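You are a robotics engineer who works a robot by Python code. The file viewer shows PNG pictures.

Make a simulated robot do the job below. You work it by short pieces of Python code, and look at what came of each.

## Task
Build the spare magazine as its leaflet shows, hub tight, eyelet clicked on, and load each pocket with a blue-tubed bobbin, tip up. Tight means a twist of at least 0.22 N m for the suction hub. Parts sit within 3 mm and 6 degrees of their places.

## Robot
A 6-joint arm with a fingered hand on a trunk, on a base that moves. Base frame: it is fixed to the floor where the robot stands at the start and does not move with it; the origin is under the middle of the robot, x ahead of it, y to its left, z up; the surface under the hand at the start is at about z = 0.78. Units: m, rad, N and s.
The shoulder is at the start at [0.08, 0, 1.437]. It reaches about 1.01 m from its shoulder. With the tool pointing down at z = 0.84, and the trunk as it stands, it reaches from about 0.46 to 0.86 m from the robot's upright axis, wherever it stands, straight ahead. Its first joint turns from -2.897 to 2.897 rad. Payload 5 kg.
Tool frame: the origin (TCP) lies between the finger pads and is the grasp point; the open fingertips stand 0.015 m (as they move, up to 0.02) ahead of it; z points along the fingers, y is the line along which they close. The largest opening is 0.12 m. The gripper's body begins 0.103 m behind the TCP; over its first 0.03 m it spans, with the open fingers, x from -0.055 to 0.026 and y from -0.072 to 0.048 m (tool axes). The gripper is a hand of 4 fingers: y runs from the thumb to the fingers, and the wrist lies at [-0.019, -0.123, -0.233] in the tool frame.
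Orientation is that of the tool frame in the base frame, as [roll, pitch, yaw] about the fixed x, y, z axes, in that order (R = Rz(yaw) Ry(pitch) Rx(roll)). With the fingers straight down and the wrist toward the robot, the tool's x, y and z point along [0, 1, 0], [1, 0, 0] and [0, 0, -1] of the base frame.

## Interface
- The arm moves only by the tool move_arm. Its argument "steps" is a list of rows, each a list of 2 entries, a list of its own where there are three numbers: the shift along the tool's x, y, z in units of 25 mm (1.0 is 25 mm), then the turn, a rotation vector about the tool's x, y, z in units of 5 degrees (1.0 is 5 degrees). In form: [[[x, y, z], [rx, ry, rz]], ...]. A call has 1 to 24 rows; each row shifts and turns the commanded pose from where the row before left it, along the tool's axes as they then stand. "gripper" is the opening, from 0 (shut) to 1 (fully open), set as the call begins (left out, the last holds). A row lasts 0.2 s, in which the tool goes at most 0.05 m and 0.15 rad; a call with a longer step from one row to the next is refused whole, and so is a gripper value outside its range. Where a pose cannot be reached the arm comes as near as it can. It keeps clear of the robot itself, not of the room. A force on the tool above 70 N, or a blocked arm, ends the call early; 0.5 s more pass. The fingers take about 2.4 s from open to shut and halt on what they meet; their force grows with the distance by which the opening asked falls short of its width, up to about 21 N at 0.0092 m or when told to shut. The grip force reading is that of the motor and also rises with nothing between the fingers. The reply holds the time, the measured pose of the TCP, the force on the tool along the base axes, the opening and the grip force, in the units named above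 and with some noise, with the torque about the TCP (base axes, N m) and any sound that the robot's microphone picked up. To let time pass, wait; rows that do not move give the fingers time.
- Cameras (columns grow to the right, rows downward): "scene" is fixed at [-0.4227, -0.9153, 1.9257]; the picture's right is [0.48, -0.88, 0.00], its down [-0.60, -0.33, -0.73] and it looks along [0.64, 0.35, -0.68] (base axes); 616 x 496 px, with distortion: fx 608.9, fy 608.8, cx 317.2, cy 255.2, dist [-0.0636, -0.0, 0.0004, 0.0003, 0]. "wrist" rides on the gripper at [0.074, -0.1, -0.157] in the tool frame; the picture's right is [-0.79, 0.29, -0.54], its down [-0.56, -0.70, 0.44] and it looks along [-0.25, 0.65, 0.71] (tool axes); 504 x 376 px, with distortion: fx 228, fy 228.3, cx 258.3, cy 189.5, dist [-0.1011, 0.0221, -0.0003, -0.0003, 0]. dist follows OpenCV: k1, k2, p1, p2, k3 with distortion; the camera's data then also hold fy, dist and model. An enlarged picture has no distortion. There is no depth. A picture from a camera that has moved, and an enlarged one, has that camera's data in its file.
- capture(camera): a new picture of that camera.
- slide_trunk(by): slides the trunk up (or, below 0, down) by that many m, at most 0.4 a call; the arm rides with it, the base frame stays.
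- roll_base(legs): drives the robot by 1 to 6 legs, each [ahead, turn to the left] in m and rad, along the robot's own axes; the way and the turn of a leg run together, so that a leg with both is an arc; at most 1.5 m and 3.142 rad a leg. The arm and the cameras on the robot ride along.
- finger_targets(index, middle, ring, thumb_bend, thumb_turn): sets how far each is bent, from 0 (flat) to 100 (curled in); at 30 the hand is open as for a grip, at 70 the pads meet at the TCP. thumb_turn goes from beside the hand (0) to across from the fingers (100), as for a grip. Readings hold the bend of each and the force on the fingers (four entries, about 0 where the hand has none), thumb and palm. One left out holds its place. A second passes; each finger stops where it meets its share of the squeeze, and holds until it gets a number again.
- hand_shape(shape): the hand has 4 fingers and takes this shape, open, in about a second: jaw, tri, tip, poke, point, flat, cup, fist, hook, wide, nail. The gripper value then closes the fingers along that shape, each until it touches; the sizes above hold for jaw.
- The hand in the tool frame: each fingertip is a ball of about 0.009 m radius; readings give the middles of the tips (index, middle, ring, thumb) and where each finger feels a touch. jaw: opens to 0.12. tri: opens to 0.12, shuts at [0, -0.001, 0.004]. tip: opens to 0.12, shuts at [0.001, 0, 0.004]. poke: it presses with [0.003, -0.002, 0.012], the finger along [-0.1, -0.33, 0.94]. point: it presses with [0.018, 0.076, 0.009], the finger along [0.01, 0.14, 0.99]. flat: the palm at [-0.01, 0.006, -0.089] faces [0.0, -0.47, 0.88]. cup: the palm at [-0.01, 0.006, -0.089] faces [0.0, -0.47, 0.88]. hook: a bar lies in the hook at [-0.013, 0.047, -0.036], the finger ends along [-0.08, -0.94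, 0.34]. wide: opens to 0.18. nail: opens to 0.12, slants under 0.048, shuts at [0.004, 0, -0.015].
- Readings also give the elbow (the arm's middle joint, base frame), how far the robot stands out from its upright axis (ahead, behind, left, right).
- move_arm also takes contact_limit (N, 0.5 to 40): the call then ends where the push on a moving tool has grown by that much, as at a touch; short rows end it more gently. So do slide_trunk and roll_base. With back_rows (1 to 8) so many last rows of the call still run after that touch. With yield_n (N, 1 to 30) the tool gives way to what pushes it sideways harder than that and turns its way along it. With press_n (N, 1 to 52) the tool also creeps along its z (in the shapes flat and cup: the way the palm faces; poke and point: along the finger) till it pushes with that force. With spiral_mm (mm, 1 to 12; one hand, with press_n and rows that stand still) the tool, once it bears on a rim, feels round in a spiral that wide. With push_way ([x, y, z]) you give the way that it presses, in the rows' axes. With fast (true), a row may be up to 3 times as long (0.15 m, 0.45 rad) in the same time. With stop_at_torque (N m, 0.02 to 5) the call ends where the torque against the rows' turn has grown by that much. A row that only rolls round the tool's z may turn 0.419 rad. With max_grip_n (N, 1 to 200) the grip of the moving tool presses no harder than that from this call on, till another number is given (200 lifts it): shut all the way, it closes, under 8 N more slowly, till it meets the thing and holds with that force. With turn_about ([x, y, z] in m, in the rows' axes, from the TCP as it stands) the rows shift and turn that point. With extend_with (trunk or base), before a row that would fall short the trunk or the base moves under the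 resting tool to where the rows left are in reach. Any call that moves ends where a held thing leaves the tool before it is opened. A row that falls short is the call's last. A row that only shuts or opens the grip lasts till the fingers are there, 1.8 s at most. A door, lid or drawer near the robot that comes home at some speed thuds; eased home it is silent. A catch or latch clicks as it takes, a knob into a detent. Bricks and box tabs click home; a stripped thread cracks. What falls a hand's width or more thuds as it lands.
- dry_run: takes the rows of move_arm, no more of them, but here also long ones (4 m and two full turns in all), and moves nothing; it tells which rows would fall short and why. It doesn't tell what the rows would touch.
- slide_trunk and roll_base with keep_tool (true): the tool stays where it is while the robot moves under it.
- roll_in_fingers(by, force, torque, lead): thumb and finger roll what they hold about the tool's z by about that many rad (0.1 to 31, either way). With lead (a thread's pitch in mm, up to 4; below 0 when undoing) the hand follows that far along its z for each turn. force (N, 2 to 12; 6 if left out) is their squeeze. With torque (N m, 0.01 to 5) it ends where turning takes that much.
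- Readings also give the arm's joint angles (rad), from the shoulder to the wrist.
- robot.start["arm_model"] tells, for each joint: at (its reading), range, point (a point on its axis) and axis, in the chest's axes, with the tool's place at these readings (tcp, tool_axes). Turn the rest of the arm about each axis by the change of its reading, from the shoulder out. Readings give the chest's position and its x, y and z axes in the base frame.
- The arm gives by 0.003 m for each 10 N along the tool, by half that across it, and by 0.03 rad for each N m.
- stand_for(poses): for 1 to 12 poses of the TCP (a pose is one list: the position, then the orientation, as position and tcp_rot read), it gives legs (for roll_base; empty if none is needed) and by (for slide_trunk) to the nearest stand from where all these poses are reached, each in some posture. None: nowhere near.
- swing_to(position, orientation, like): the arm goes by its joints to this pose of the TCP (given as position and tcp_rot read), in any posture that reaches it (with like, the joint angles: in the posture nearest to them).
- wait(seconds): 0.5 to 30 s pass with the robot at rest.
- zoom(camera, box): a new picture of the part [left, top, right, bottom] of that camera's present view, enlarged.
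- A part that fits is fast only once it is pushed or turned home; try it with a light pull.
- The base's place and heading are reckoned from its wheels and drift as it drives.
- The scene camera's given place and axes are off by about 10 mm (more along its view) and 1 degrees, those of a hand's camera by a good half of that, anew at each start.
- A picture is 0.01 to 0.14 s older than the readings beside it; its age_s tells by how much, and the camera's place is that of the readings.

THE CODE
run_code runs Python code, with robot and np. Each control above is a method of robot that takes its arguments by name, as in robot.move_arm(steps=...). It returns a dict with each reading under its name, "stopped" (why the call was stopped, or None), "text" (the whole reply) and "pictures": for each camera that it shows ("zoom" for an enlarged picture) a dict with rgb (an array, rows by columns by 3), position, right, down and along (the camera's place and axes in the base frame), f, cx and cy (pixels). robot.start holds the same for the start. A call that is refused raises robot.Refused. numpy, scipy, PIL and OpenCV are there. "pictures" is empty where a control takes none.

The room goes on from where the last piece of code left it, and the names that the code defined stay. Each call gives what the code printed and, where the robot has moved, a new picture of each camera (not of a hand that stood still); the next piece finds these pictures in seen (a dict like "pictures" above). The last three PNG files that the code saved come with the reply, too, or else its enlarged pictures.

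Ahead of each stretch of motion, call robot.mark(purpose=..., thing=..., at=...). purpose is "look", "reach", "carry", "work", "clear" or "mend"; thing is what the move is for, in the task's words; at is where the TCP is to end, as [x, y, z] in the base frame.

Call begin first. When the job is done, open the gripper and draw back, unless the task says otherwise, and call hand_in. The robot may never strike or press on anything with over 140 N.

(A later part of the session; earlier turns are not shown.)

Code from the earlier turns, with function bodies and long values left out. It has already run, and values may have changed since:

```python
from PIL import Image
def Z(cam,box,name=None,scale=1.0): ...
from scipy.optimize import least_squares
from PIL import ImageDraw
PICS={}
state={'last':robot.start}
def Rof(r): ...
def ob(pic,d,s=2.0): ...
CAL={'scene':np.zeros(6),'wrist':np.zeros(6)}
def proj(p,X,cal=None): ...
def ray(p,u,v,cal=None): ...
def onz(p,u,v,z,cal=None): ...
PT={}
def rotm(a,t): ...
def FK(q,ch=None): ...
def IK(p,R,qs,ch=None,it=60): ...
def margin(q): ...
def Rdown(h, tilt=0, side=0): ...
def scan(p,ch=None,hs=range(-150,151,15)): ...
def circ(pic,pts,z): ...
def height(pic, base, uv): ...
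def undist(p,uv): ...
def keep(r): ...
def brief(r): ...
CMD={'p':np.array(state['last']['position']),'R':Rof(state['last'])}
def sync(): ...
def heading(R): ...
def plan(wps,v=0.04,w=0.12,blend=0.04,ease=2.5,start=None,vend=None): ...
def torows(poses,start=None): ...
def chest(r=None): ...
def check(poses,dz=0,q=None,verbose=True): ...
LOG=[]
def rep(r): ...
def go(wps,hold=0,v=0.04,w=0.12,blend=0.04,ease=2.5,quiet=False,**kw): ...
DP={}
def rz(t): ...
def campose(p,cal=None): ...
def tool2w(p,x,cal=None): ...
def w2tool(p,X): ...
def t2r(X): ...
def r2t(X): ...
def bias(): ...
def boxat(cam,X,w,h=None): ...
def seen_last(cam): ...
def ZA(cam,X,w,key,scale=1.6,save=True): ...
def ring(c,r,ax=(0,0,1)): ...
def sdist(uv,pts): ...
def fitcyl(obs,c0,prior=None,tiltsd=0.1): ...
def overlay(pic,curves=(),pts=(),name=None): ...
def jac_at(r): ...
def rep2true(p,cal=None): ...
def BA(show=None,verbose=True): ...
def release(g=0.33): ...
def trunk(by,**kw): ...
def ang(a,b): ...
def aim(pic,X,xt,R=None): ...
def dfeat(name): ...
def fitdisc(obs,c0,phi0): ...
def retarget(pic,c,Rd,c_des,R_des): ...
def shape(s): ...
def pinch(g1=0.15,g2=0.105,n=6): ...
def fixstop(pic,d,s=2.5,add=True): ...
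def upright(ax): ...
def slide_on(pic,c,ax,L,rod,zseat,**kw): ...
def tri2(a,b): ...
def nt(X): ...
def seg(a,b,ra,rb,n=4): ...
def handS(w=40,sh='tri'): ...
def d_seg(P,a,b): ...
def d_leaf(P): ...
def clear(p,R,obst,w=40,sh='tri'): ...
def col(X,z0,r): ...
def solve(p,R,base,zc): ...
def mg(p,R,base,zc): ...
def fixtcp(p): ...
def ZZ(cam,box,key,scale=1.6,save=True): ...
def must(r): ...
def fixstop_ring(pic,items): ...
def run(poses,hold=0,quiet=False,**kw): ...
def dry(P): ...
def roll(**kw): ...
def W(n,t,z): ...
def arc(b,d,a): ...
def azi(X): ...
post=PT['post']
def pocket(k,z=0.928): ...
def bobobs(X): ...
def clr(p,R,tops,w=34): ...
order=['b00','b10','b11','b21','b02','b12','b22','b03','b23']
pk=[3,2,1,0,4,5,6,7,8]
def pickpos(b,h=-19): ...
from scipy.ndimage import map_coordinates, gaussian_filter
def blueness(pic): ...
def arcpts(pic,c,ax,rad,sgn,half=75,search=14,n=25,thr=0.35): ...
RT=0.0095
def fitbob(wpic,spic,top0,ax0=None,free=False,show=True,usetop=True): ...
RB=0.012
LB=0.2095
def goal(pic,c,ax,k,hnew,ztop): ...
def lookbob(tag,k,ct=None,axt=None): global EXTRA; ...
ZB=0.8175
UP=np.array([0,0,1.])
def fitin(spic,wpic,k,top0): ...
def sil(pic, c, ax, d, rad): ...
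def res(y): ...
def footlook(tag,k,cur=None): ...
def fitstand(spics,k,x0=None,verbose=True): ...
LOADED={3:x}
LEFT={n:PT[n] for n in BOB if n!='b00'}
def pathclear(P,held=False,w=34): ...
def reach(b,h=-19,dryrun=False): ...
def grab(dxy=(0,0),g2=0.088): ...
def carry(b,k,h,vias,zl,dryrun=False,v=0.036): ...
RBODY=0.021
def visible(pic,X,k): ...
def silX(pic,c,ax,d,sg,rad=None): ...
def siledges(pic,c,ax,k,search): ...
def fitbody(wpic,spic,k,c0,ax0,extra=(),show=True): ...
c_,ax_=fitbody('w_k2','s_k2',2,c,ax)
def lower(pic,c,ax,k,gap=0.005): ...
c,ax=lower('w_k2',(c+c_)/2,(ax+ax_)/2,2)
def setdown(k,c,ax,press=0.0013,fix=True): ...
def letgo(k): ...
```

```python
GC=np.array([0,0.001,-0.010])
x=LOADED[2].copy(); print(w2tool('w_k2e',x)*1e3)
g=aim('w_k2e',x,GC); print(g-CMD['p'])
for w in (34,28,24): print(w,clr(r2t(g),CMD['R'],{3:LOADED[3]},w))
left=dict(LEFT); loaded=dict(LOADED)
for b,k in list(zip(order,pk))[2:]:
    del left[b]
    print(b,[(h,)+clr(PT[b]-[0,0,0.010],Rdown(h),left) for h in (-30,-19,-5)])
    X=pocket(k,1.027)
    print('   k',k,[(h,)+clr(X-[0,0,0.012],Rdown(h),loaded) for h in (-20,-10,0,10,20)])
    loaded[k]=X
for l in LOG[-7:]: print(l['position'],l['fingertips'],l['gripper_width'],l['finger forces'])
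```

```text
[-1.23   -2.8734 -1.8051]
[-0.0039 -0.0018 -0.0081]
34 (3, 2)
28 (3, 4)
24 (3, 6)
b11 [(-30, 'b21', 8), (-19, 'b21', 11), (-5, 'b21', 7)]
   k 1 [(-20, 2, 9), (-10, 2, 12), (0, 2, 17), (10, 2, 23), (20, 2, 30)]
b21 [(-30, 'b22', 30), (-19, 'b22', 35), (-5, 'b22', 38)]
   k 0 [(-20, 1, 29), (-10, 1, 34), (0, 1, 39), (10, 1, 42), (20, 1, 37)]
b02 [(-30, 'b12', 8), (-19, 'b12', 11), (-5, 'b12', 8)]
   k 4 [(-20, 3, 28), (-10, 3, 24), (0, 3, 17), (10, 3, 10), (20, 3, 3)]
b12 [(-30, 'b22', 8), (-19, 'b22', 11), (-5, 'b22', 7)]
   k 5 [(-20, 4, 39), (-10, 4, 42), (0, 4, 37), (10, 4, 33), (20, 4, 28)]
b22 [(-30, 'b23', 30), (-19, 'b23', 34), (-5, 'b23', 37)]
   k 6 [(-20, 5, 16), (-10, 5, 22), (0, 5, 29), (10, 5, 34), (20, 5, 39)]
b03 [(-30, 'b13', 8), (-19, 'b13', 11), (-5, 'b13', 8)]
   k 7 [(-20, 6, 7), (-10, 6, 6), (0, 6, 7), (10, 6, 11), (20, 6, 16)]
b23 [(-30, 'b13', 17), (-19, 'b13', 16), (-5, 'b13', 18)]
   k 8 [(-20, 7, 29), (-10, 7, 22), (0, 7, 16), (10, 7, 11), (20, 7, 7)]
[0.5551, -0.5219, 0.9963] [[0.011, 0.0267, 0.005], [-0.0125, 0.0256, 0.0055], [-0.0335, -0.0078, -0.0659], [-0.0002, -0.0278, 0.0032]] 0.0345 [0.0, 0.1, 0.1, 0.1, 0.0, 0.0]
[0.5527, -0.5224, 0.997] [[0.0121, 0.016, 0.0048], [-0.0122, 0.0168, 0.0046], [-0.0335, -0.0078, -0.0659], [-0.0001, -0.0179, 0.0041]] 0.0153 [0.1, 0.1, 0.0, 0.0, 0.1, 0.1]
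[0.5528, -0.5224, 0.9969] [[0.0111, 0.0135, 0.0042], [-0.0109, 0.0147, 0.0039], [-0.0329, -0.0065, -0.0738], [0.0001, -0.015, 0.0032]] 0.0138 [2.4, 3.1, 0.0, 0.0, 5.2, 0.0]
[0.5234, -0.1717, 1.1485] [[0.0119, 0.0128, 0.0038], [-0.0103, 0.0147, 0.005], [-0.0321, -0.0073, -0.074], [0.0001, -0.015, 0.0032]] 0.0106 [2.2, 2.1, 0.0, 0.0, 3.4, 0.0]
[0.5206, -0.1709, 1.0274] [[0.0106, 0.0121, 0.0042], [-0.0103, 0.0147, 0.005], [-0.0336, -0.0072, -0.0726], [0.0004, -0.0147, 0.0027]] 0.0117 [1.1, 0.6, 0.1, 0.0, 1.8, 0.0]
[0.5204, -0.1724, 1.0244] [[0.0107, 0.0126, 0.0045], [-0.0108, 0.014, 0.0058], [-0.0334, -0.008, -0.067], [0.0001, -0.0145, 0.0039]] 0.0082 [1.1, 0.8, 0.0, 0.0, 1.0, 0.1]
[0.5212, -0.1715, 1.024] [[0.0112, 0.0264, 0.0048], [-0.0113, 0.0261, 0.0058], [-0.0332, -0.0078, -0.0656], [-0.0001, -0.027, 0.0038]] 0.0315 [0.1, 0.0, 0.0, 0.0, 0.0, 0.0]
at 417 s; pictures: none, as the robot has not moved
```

```python
robot.mark(purpose='mend',thing='blue-tubed bobbin',at=g.tolist())
p=CMD['p'].copy(); R=CMD['R']
r=must(run([(p+(g-p)*[0.6,0.6,0.2],R),(p+(g-p)*[1,1,0.6],R),(g,R)],gripper=0.21))
r=pinch(0.125,0.08,8); print(r['fingertips']); ZR=r['position'][2]
p=CMD['p'].copy()
r=run([(p+[0.0005,0,0.002],R),(p+[0.002,0,0.0045],R),(p+[0.0035,0,0.0045],R)],hold=2)
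tag='k2d'
ZZ('wrist',[140,180,310,310],'w_'+tag,save=False); ZA('scene',pocket(2,0.94),105,'s_'+tag,save=False)
RBODY=0.0206
c,ax=fitbody('w_'+tag,'s_'+tag,2,tool2w('w_'+tag,GC),UP)
```

```text
t 417.7 pos [0.518, -0.1728, 1.0157] h 5.4 err mm [ 0.6  0.3 -0.7] rot mrad [5.5 3.4 7.7] F [0.5, 0.4, 0.0] T [-0.04, 0.01, -0.03] w 0.0257 gf 0.0 ff [0.0, 0.1, 0.1, 0.0, 0.0, 0.1]
   {"joints allow a turn about the tool's z of": [1.396, -1.571]}
t 418.8 pos [0.5182, -0.1727, 1.0158] h 5.4 err mm [ 0.8  0.4 -0.6] rot mrad [5.5 2.4 7.7] F [-0.6, -0.7, 1.7] T [0.02, -0.04, -0.04] w 0.0152 gf 2.9 ff [1.8, 1.5, 0.1, 0.0, 3.2, 0.0]
   {'mean force': [0.06, -0.02, 0.08], 'touch': [[0.0075, 0.0105, 0.0067], [-0.006, 0.0113, 0.0116], None, [-0.0003, -0.0071, 0.004]], "joints allow a turn about the tool's z of": [1.396, -1.571]}
t 419.6 pos [0.518, -0.1728, 1.016] h 5.4 err mm [ 0.6  0.3 -0.4] rot mrad [5.5 2.4 7.7] F [0.2, -0.2, 0.3] T [-0.03, -0.01, 0.02] w 0.0137 gf 5.1 ff [2.5, 1.4, 0.0, 0.0, 3.7, 0.0]
   {'mean force': [-0.13, -0.21, 0.39], 'touch': [[0.0072, 0.0093, 0.0072], [-0.006, 0.0105, 0.0122], None, [-0.0008, -0.008, 0.0035]], "joints allow a turn about the tool's z of": [1.396, -1.571]}
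[[0.012, 0.014, 0.0047], [-0.0113, 0.0149, 0.0042], [-0.0331, -0.0055, -0.0757], [0.0, -0.0165, 0.0028]]
t 421.1 pos [0.521, -0.1739, 1.0194] h 5.4 err mm [ 0.1 -0.8 -1.5] rot mrad [5.5 2.4 7.7] F [-0.4, -0.3, -0.5] T [0.01, 0.03, 0.0] w 0.0127 gf 7.5 ff [2.1, 2.5, 0.1, 0.1, 4.2, 0.1]
   {'mean force': [0.26, -0.06, -1.15], 'touch': [[0.0076, 0.0075, 0.0051], [-0.0064, 0.0093, 0.0119], None, [-0.0003, -0.0069, 0.0034]], "joints allow a turn about the tool's z of": [1.396, -1.571]}
top off [-1.  -1.1  3.1] foot off [-2.  -3.   3.1] tool [ 1.   0.9 -9.2] [  2.6   3.  200.3] r 0.0209 [(12, 17), (1, 0)] med 0.3
at 421 s; pictures: scene, wrist, w_k2d.png, s_k2d.png
```

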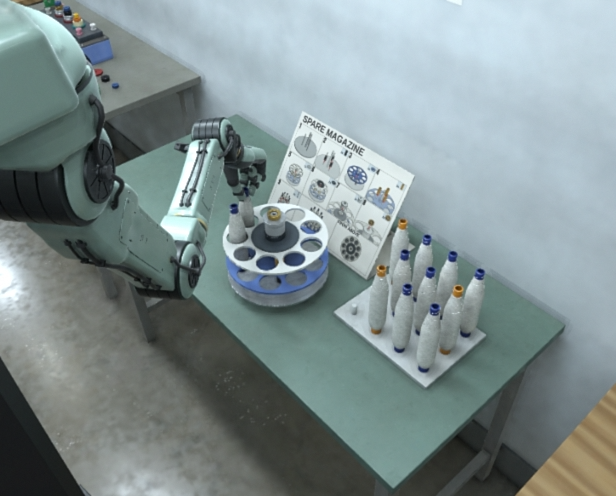

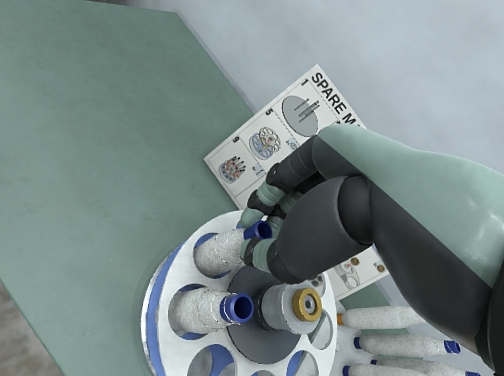

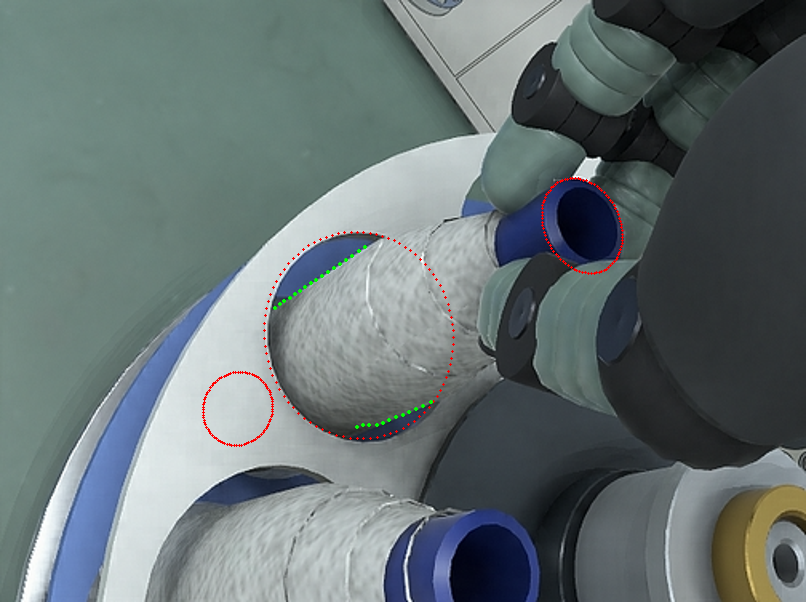

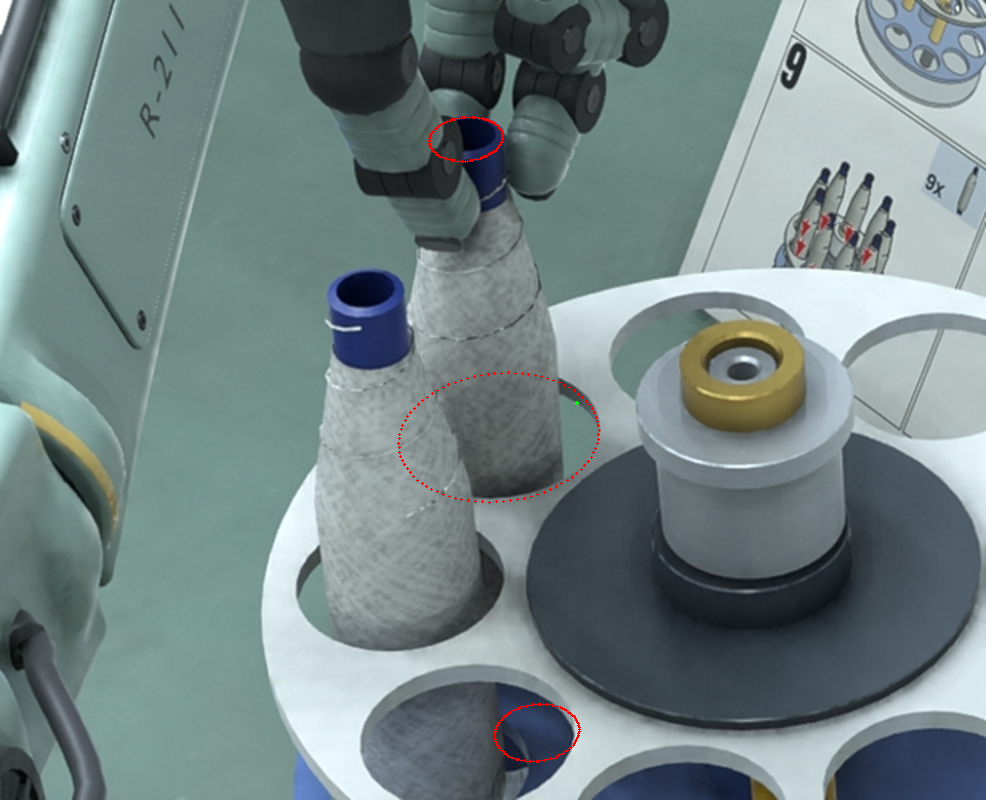

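```python
def coarse(pics,k,c,ax0,span=0.010):
    G={}
    for p in pics:
        a=PICS[p]['rgb'].astype(float); G[p]=[(gaussian_filter(a[...,j],1.2,order=(0,1)),gaussian_filter(a[...,j],1.2,order=(1,0))) for j in range(3)]
    ds=np.arange(0.075,0.176,0.004)
    vis={(p,sg):np.array([visible(p,silX(p,c,ax0,d,sg),k) for d in ds]) for p in pics for sg in (1,-1)}
    best=(-1,None)
    for dx in np.arange(-span,span+1e-6,0.0008):
        for dy in np.arange(-span,span+1e-6,0.0008):
            ax=ax0-np.array([dx,dy,0])/LB; ax/=np.linalg.norm(ax); sc=0
            for p in pics:
                s=PICS[p]['scale']
                for sg in (1,-1):
                    m=vis[p,sg]
                    if m.sum()<2: continue
                    X0=silX(p,c,ax,0.12,sg); uv=proj(p,X0-ax*(ds[m]-0.12)[:,None]); t=uv[-1]-uv[0]; t/=np.linalg.norm(t)
                    co=[(uv[:,1]+.5)/s-.5,(uv[:,0]+.5)/s-.5]
                    g=np.stack([map_coordinates(gx,co,order=1,mode='nearest')*t[1]-map_coordinates(gy,co,order=1,mode='nearest')*t[0] for gx,gy in G[p]],1)
                    sc+=np.minimum(np.linalg.norm(g,axis=1),14).sum()
            if sc>best[0]: best=(sc,ax)
    return best[1]
_fitbody0=fitbody
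def fitbody(wpic,spic,k,c0,ax0,extra=(),show=True):
    # the top first, then a coarse search of the tilt
    x=np.array(c0,float)
    for search in (12,6):
        T=[(p,arcpts(p,x,ax0,RT,1,half=80,search=search)) for p in (wpic,spic)]
        x=least_squares(lambda y:np.concatenate([sdist(proj(p,ring(y,RT,ax0)),q)/3 for p,q in T if len(q)>3]+[(y-c0)/0.001]),x,x_scale=0.001,loss='soft_l1').x
    a=coarse((wpic,spic),k,x,ax0/np.linalg.norm(ax0))
    return _fitbody0(wpic,spic,k,x,a,extra,show)
import time; t0=time.time()
c,ax=fitbody('w_k2d','s_k2d',2,tool2w('w_k2d',GC),UP); print(time.time()-t0)
```

```text
top off [-0.6 -0.9  3. ] foot off [-11.3   1.8   3.3] tool [ 1.1  1.3 -9.1] [  8.3  -5.9 200.1] r 0.0204 [(8, 13), (9, 0)] med 0.4
5.270665884017944
at 421 s; pictures: w_k2d.png, s_k2d.png
```

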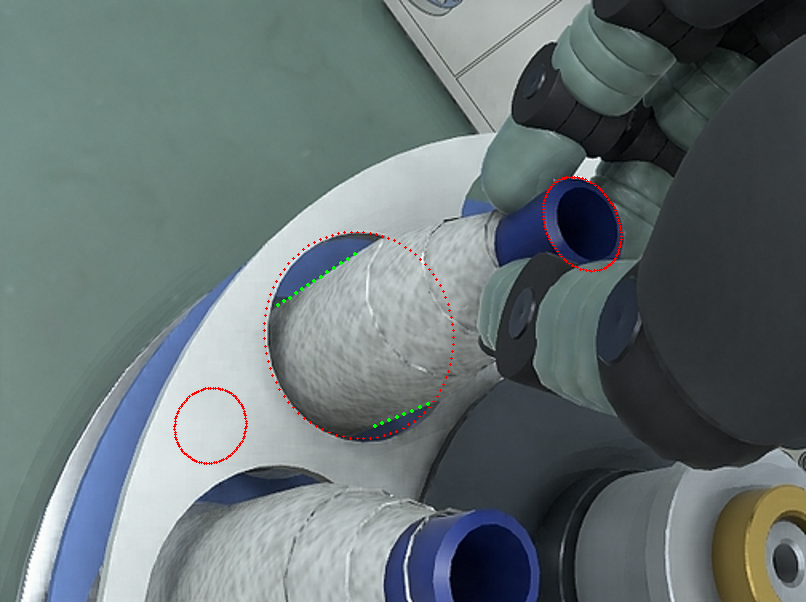

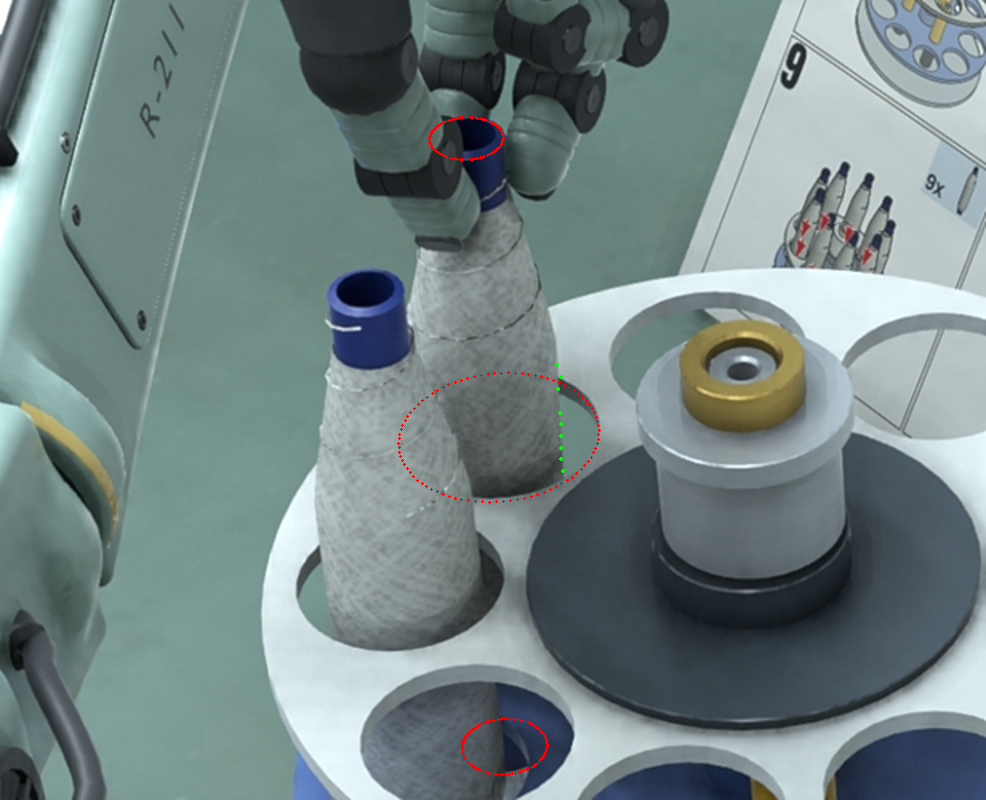

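```python
def trim(pic,c,ax,k,gap,gain=1.0):
    a=UP+(ax-UP)*gain; a/=np.linalg.norm(a)
    p1,R1=goal(pic,c,a,k,heading(CMD['R']),ZB+LB+gap)
    ct=w2tool(pic,c); at=w2tool(pic,c+ax)-ct
    r=go([(p1,R1)],v=0.002,w=0.015,ease=0.8,hold=2); print(r['touch'])
    tag='k%dd'%k
    ZZ('wrist',[140,180,310,310],'w_'+tag,save=False); ZA('scene',pocket(k,0.94),105,'s_'+tag,save=False)
    c0=tool2w('w_'+tag,ct); a0=tool2w('w_'+tag,ct+at)-c0
    print('expected foot',np.round((c0-a0*LB-pocket(k,ZB))*1e3,1))
    return fitbody('w_'+tag,'s_'+tag,k,c0,a0)
c,ax=trim('w_k2d',c,ax,2,0.003,0.95)
```

```text
t 423.7 pos [0.5227, -0.1729, 1.0205] h 5.5 err mm [ 0.7 -0.6 -0.3] rot mrad [ 0.3 -1.1  8.2] F [0.1, 0.3, 0.1] T [-0.03, 0.0, 0.04] w 0.0078 gf 1.8 ff [1.4, 1.0, 0.0, 0.0, 1.6, 0.0]
   {'mean force': [0.17, -0.17, -0.42], 'touch': [[0.0075, 0.0079, 0.004], [-0.0068, 0.009, 0.0091], None, [-0.0005, -0.0071, 0.004]], "joints allow a turn about the tool's z of": [1.396, -1.745]}
[[0.0075, 0.0079, 0.004], [-0.0068, 0.009, 0.0091], None, [-0.0005, -0.0071, 0.004]]
expected foot [1.2 0.  2.5]
top off [ 1.4 -0.4 -0.3] foot off [-1.1  6.  -0.2] tool [ 0.3  1.4 -6.3] [ 14.5  -7.7 202.6] r 0.0204 [(14, 11), (9, 0)] med 0.3
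at 424 s; pictures: scene, wrist, w_k2d.png, s_k2d.png
```

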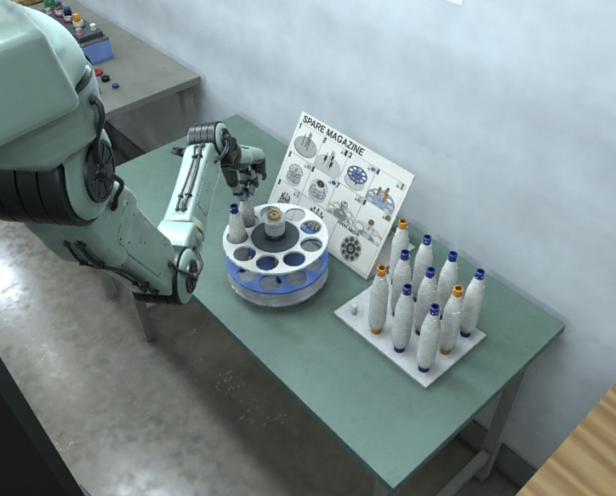

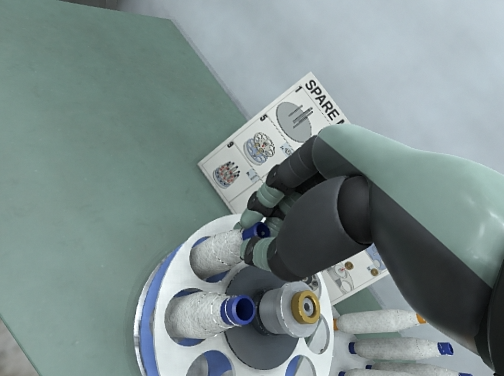

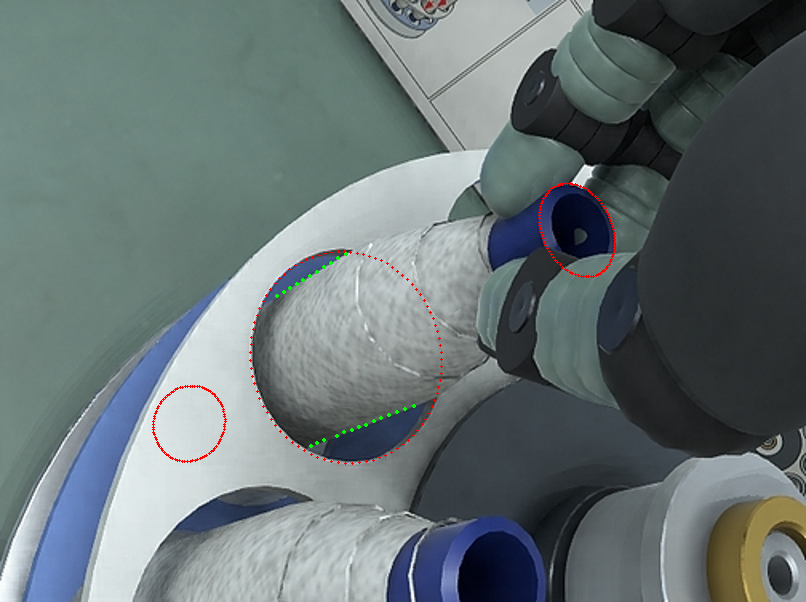

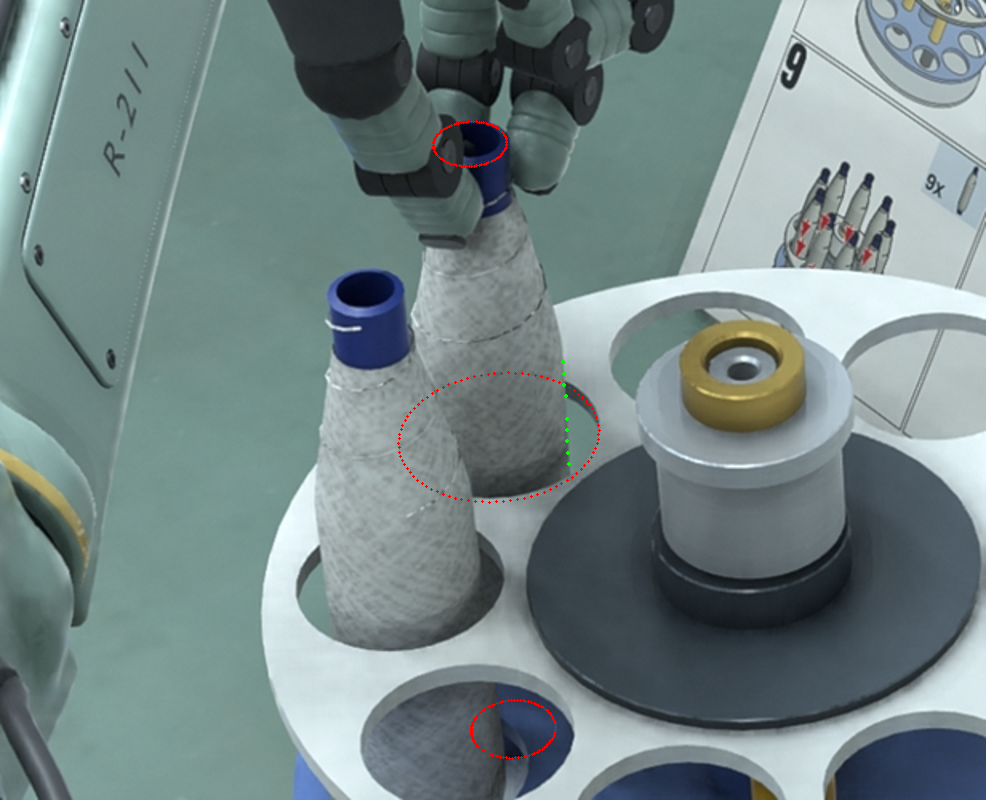

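```python
robot.mark(purpose='mend',thing='blue-tubed bobbin',at=CMD['p'].tolist())
r=release(0.24); rep(r)
tag='k2e'
ZZ('wrist',[140,180,310,310],'w_'+tag,save=False); ZA('scene',pocket(2,0.94),105,'s_'+tag,save=False); ZA('scene',pocket(2,1.02),45,'t_k2',save=False)
x0=pocket(2,ZB+LB)+[-0.001,0.005,0]
x=fitstand(['t_k2'],2,x0); xw=fitstand(['w_'+tag],2,x0)
c,ax=fitbody('w_'+tag,'s_'+tag,2,xw,UP)
tips=np.array([l['fingertips'] for l in LOG[-40:] if l.get('shape')=='tri' and l['finger forces'][4]>1.5]); print(len(tips),tips.mean(0)*1e3,tips.std(0)*1e3)
```

```text
t 425.3 pos [0.5227, -0.173, 1.0203] h 5.4 err mm [ 0.7 -0.7 -0.5] rot mrad [ 0.3 -1.1  6.2] F [1.0, 0.2, -0.1] T [-0.02, 0.01, 0.0] w 0.0279 gf 0.0 ff [0.1, 0.0, 0.0, 0.1, 0.0, 0.1]
   {'mean force': [-0.11, 0.16, 0.2], "joints allow a turn about the tool's z of": [1.396, -1.745]}
['t_k2'] k 2 off mm [-2.   5.4] 5.8 [18] med 0.4
['w_k2e'] k 2 off mm [-3.   8.3] 8.8 [25] med 0.1
top off [-0.7  7.2 -2.5] foot off [-1.4  7.3 -2.4] tool [ 8.1  0.1 -4.7] [ 15.9  -7.8 204.5] r 0.0210 [(14, 5), (7, 0)] med 0.4
19 [[ 10.9737  13.5158   4.4263]
 [-11.5316  14.3789   4.2632]
 [-32.9263  -6.2895 -74.7737]
 [ -0.2105 -15.7842   2.9053]] [[0.7461 1.0302 0.3958]
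 [0.679  0.697  0.708 ]
 [0.385  1.3078 3.4199]
 [0.3878 0.9483 0.394 ]]
at 425 s; pictures: scene, wrist, w_k2e.png, s_k2e.png
```

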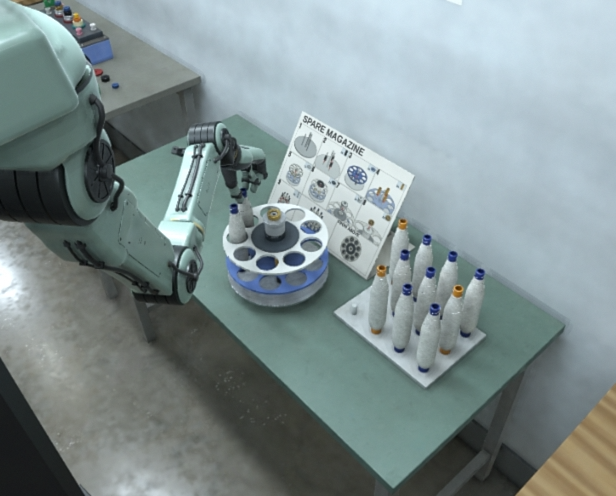

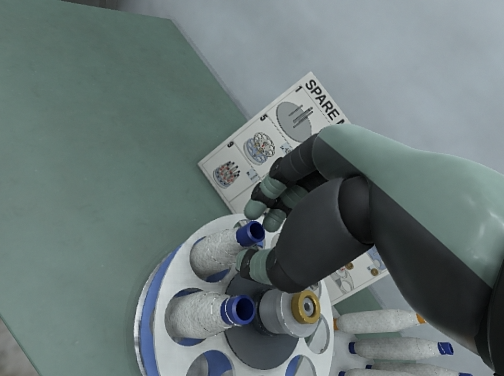

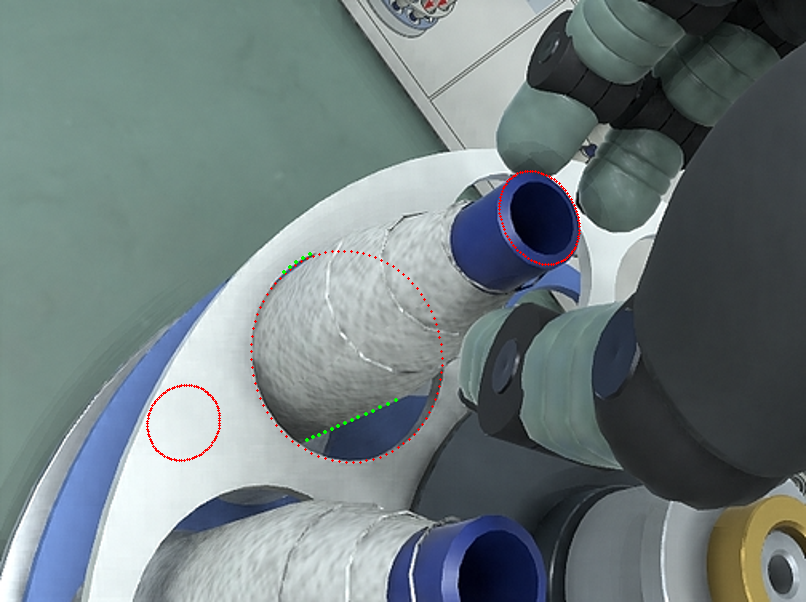

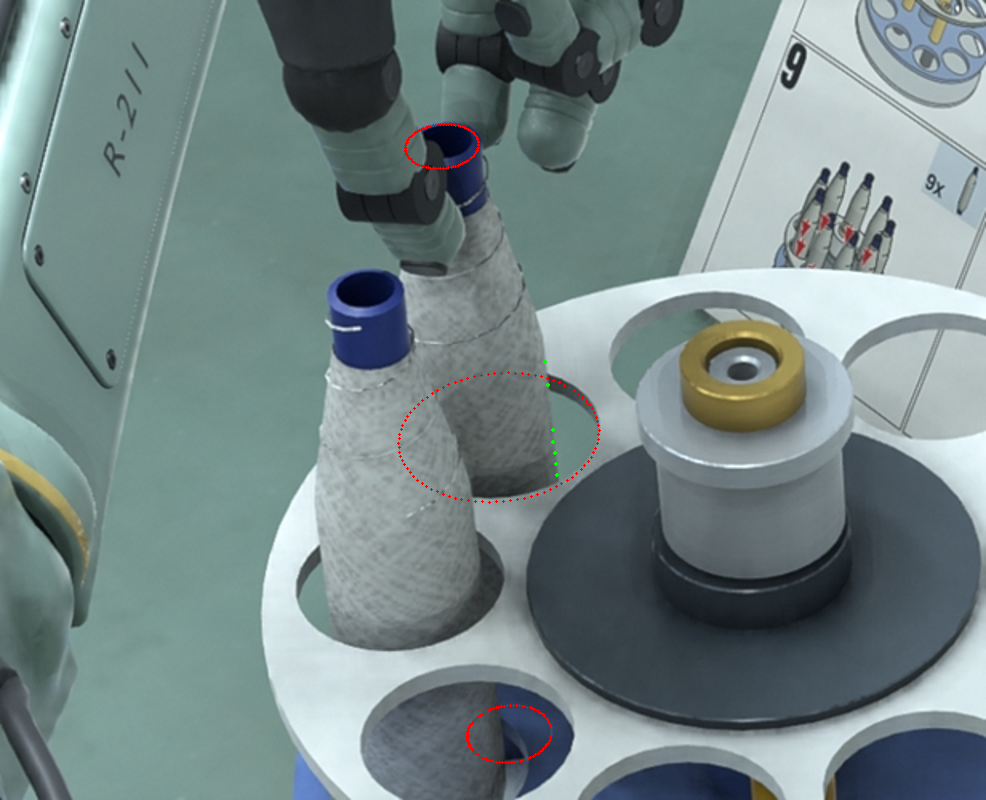

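```python
GC=np.array([0,0.0013,-0.006])
def Rg(h): return Rdown(h,-2.8,-0.5)
R=Rg(5); g=aim('w_k2e',c,GC,R); print(g-CMD['p'], clr(r2t(g),R,{3:LOADED[3]},29))
robot.mark(purpose='mend',thing='blue-tubed bobbin',at=g.tolist())
r=must(go([(g,R)],v=0.004,w=0.02,ease=0.8))
r=pinch(0.125,0.055,6); print(r['fingertips'])
p=CMD['p'].copy(); d=np.r_[(pocket(2)-c)[:2],0]
r=run([(p+[0,0,0.002],R),(p+[0,0,0.0045],R),(p+d*0.4+[0,0,0.0055],R),(p+d*0.8+[0,0,0.0055],R),(p+d+[0,0,0.0055],R)],hold=2); print(r['fingertips'])
tag='k2d'
ZZ('wrist',[140,180,310,310],'w_'+tag,save=False); ZA('scene',pocket(2,0.94),105,'s_'+tag,save=False)
c,ax=fitbody('w_'+tag,'s_'+tag,2,tool2w('w_'+tag,GC),UP)
```

```text
[-0.0019  0.0081 -0.0016] (3, 9)
t 426.3 pos [0.5192, -0.1624, 1.0194] h 5.4 err mm [-0.9  1.8  0.2] rot mrad [0.4 3.3 6.3] F [-0.6, 0.4, 0.0] T [0.0, 0.03, 0.04] w 0.0281 gf 0.1 ff [0.1, 0.0, 0.1, 0.0, 0.0, 0.0]
   {"joints allow a turn about the tool's z of": [1.571, -1.745]}
t 427.8 pos [0.5194, -0.1625, 1.0195] h 5.4 err mm [-0.7  1.7  0.3] rot mrad [0.4 3.3 6.3] F [-0.4, 0.4, 0.6] T [0.02, 0.02, 0.01] w 0.0159 gf 0.0 ff [0.0, 0.1, 0.0, 0.0, 0.1, 0.0]
   {'mean force': [0.0, -0.05, -0.01], "joints allow a turn about the tool's z of": [1.571, -1.745]}
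t 428.7 pos [0.5193, -0.1625, 1.0194] h 5.4 err mm [-0.8  1.7  0.2] rot mrad [0.4 3.3 6.3] F [0.7, -0.1, 0.5] T [-0.01, 0.01, -0.04] w 0.0138 gf 3.1 ff [0.2, 1.4, 0.0, 0.0, 1.6, 0.0]
   {'mean force': [-0.04, 0.16, -0.04], 'touch': [None, [-0.0053, 0.0099, 0.0042], None, [-0.0004, -0.0066, 0.004]], "joints allow a turn about the tool's z of": [1.571, -1.745]}
[[0.0107, 0.0138, 0.0043], [-0.0106, 0.0159, 0.0041], [-0.0334, -0.0085, -0.0696], [0.0003, -0.0166, 0.0028]]
t 430.4 pos [0.5203, -0.1713, 1.024] h 5.4 err mm [-0.5  0.1 -0.7] rot mrad [0.4 3.3 6.3] F [-0.1, 0.7, -0.7] T [-0.01, -0.03, -0.01] w 0.0111 gf 6.3 ff [1.6, 3.0, 0.1, 0.1, 4.3, 0.0]
   {'mean force': [0.1, 0.12, -1.23], 'touch': [[0.0052, 0.0076, 0.0038], [-0.0061, 0.0096, 0.0057], None, [0.0002, -0.007, 0.0039]], "joints allow a turn about the tool's z of": [1.571, -1.745]}
[[0.0112, 0.0119, 0.0055], [-0.0109, 0.0151, 0.0049], [-0.0324, -0.0045, -0.0776], [0.0005, -0.0157, 0.003]]
top off [ 0.3 -0.7  3.5] foot off [-4.6 -6.1  3.6] tool [-0.9  2.3 -5.5] [ -4.1 -12.5 203.4] r 0.0205 [(5, 17), (9, 0)] med 0.4
at 430 s; pictures: scene, wrist, w_k2d.png, s_k2d.png
```

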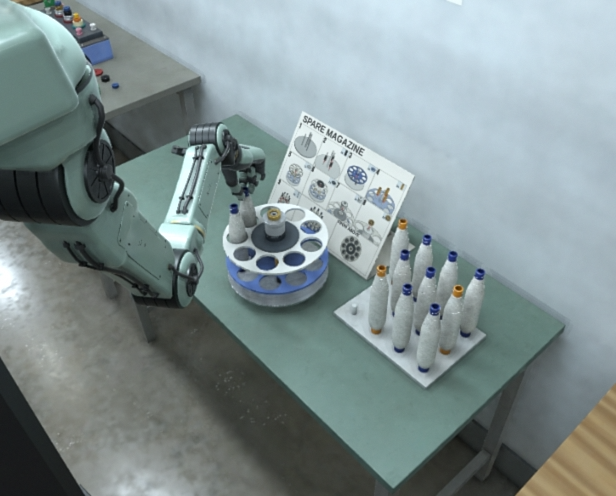

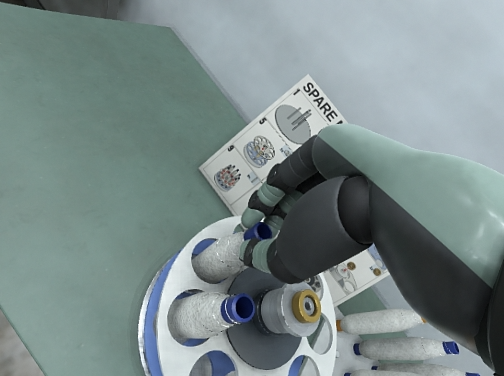

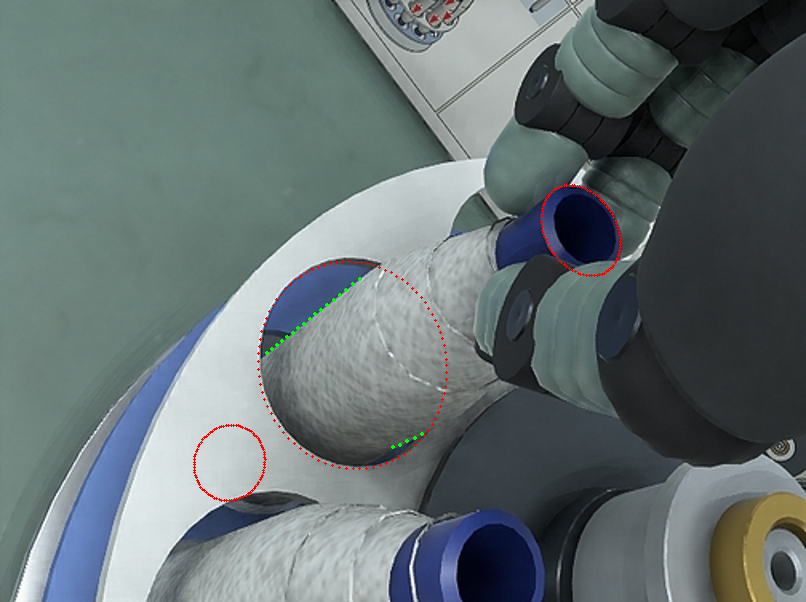

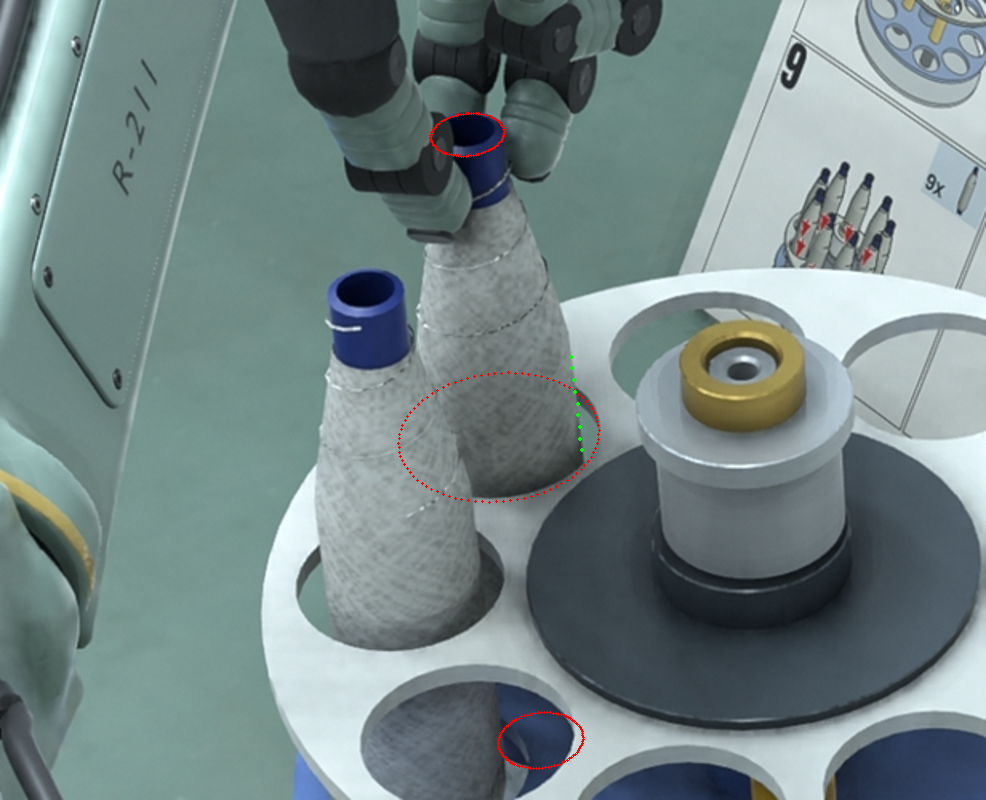

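```python
c,ax=trim('w_k2d',c,ax,2,0.003,1.0); print(state['last']['fingertips'])
```

```text
t 431.7 pos [0.521, -0.1705, 1.0241] h 5.3 err mm [ 0.4  0.1 -0.1] rot mrad [ 0.1 -0.2  6.3] F [-1.4, -1.0, -0.4] T [0.03, -0.02, -0.01] w 0.0119 gf 6.5 ff [1.6, 3.2, 0.0, 0.1, 4.6, 0.0]
   {'mean force': [0.89, -0.08, -0.49], 'touch': [[0.0057, 0.0068, 0.0039], [-0.0061, 0.0099, 0.0054], None, [0.0003, -0.0071, 0.0038]], "joints allow a turn about the tool's z of": [1.571, -1.92]}
[[0.0057, 0.0068, 0.0039], [-0.0061, 0.0099, 0.0054], None, [0.0003, -0.0071, 0.0038]]
expected foot [3.3 0.5 2.9]
top off [2.  1.1 2.8] foot off [4.1 5.  2.9] tool [-0.5  2.2 -5.5] [  0.4 -11.3 203.6] r 0.0206 [(15, 11), (10, 0)] med 0.4
[[0.0108, 0.0129, 0.005], [-0.0109, 0.0151, 0.0049], [-0.0324, -0.0045, -0.0776], [0.0005, -0.0157, 0.003]]
at 432 s; pictures: scene, wrist, w_k2d.png, s_k2d.png
```

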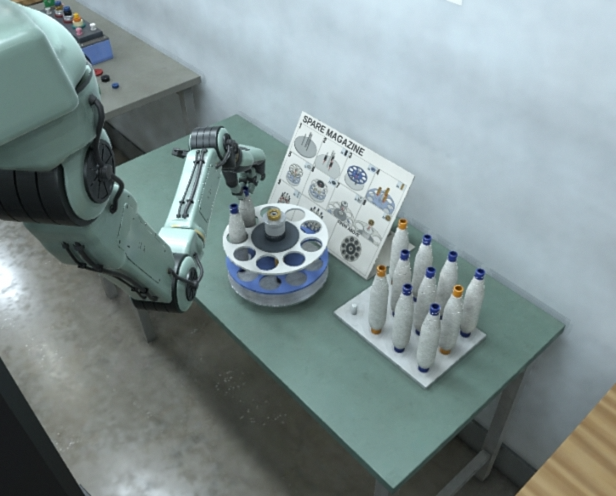

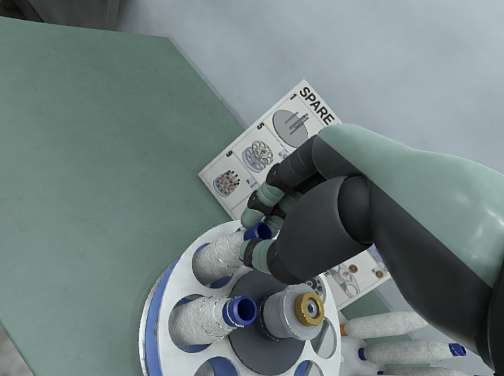

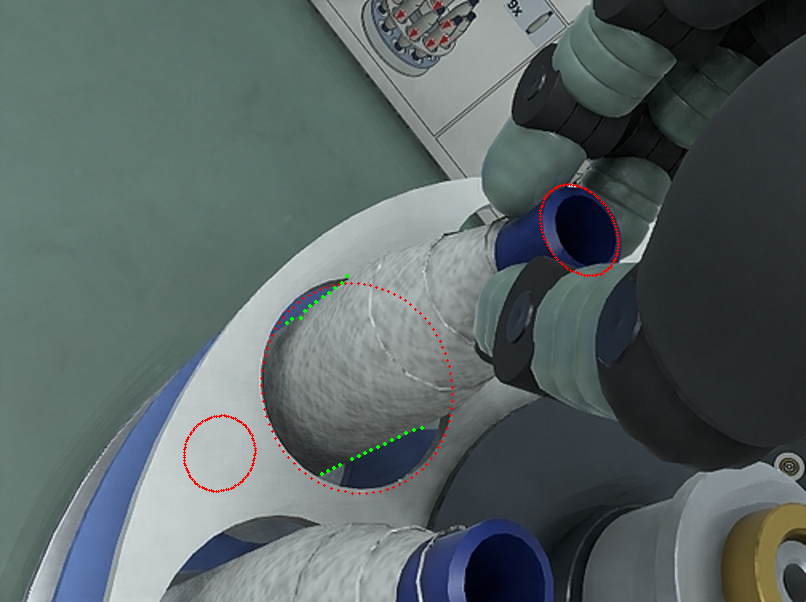

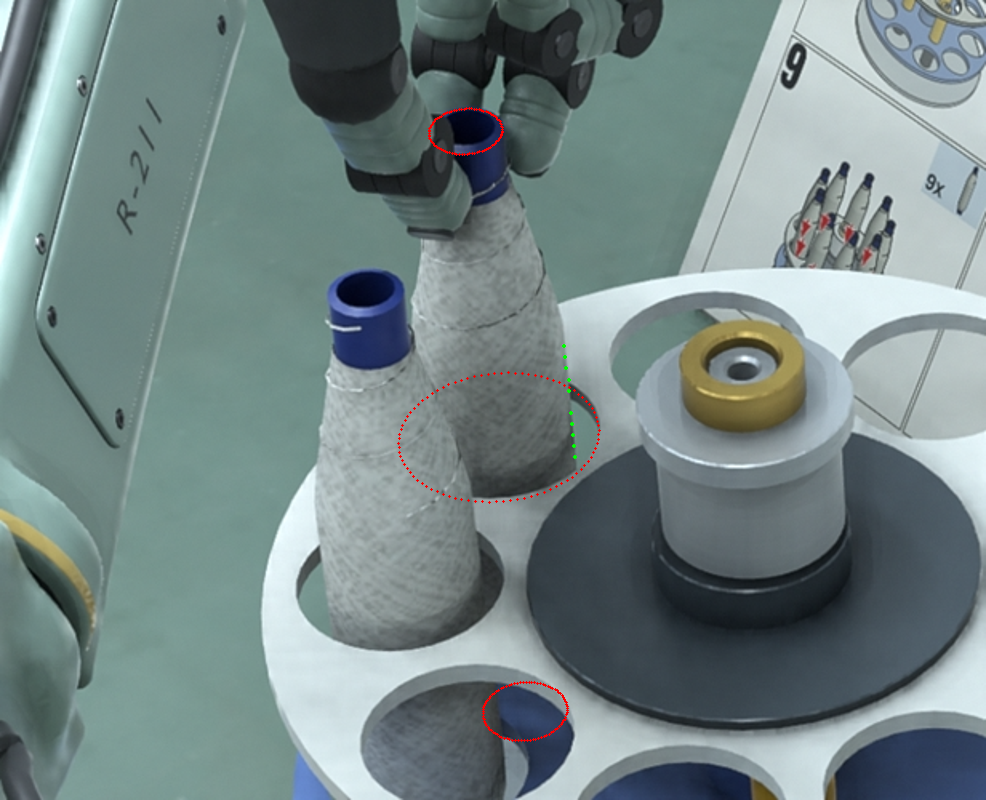

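```python
RP=0.02715
def rimedges(pic,k,held=None,search=10):
    p=PICS[pic]; s=p['scale']; a=gaussian_filter(p['rgb'].astype(float).mean(-1),0.7); H,Wd=a.shape; out=[]
    pos,_=campose(p,None)
    old=dict(LOADED)
    if held is not None: LOADED['h']=held
    for j in range(9):
        for t in np.radians(np.arange(0,360,12)):
            e=np.array([np.cos(t),np.sin(t),0]); X=pocket(j)+RP*e
            if not visible(pic,X+[0,0,0.0005],k if held is not None else -1): continue
            u=proj(pic,X); tt=proj(pic,pocket(j)+RP*np.array([np.cos(t+.05),np.sin(t+.05),0]))-u; tt/=np.linalg.norm(tt); n=np.array([tt[1],-tt[0]])
            if n@(proj(pic,X+0.002*e)-u)<0: n=-n
            if not(15<u[0]<Wd*s-15 and 15<u[1]<H*s-15): continue
            ss=np.arange(search+3,-search-3,-0.5); q=u+ss[:,None]*n
            v=map_coordinates(a,[(q[:,1]+.5)/s-.5,(q[:,0]+.5)/s-.5],order=1,mode='nearest')
            if v[:4].mean()<150 or np.ptp(v[:5])>10: continue
            g=v[:-4]-v[4:]; jj=np.where(g>14)[0]
            if not len(jj): continue
            j0=jj[0]; j1=j0+g[j0:j0+7].argmax()
            out.append((X,u+ss[j1+2]*n,n))
    LOADED.clear(); LOADED.update(old)
    return out
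def register(pic,k,held=None,verbose=True):
    p=PICS[pic]
    for search in (9,5):
        E=rimedges(pic,k,held,search)
        if len(E)<12: print('few rim points',pic,len(E)); return
        X=np.array([e[0] for e in E]); U=np.array([e[1] for e in E]); N=np.array([e[2] for e in E])
        if p['cam']=='wrist':
            st=p['stop']
            def res(x):
                cal=dict(CAL); cal['DP']={st:x[:6]}
                return np.r_[(((proj(pic,X,cal)-U)*N).sum(1)+x[6])/1.5,x[:6]/[.001,.001,.001,.002,.002,.002],x[6]/2]
            s=least_squares(res,np.r_[DP.get(st,np.zeros(6)),0],x_scale=[.001]*6+[1],loss='soft_l1',f_scale=0.7); DP[st]=s.x[:6]; o=np.round(s.x[:6]*1e3,1)
        else:
            s=least_squares(lambda x:np.r_[(((proj(pic,X)+x[:2]-U)*N).sum(1)+x[2])/1.5,x/5],np.zeros(3),loss='soft_l1',f_scale=0.7)
            p['cx']+=s.x[0]/p['scale']; p['cy']+=s.x[1]/p['scale']; p['shift']=p.get('shift',0)+s.x[:2]; o=np.round(p['shift'],1)
    if verbose: print('reg',pic,len(E),o,'med %.1f'%(1.5*np.median(np.abs(s.fun))))
def lookin(tag,k,c0,a0,new=True):
    if new:
        ZZ('wrist',[130,180,340,340],'w_'+tag,save=False); ZA('scene',pocket(k,0.94),120,'s_'+tag,save=False)
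    if callable(c0): c0,a0=c0('w_'+tag)
    ct=w2tool('w_'+tag,c0); at=w2tool('w_'+tag,c0+a0)-ct
    register('w_'+tag,k,c0); register('s_'+tag,k,c0)
    c0=tool2w('w_'+tag,ct); a0=tool2w('w_'+tag,ct+at)-c0
    return fitbody('w_'+tag,'s_'+tag,k,c0,a0)
c,ax=lookin('k2d',2,c,ax)
```

```text
reg w_k2d 36 [-0.8 -1.1 -0.6 -0.1  0.5  3.3] med 0.3
reg s_k2d 148 [-2.2 -3.5] med 0.8
top off [1.4 0.4 1.9] foot off [3.4 3.4 1.9] tool [-0.1  2.5 -5.2] [ -0.1 -11.2 203.9] r 0.0206 [(14, 11), (10, 0)] med 0.4
at 432 s; pictures: w_k2d.png, s_k2d.png
```

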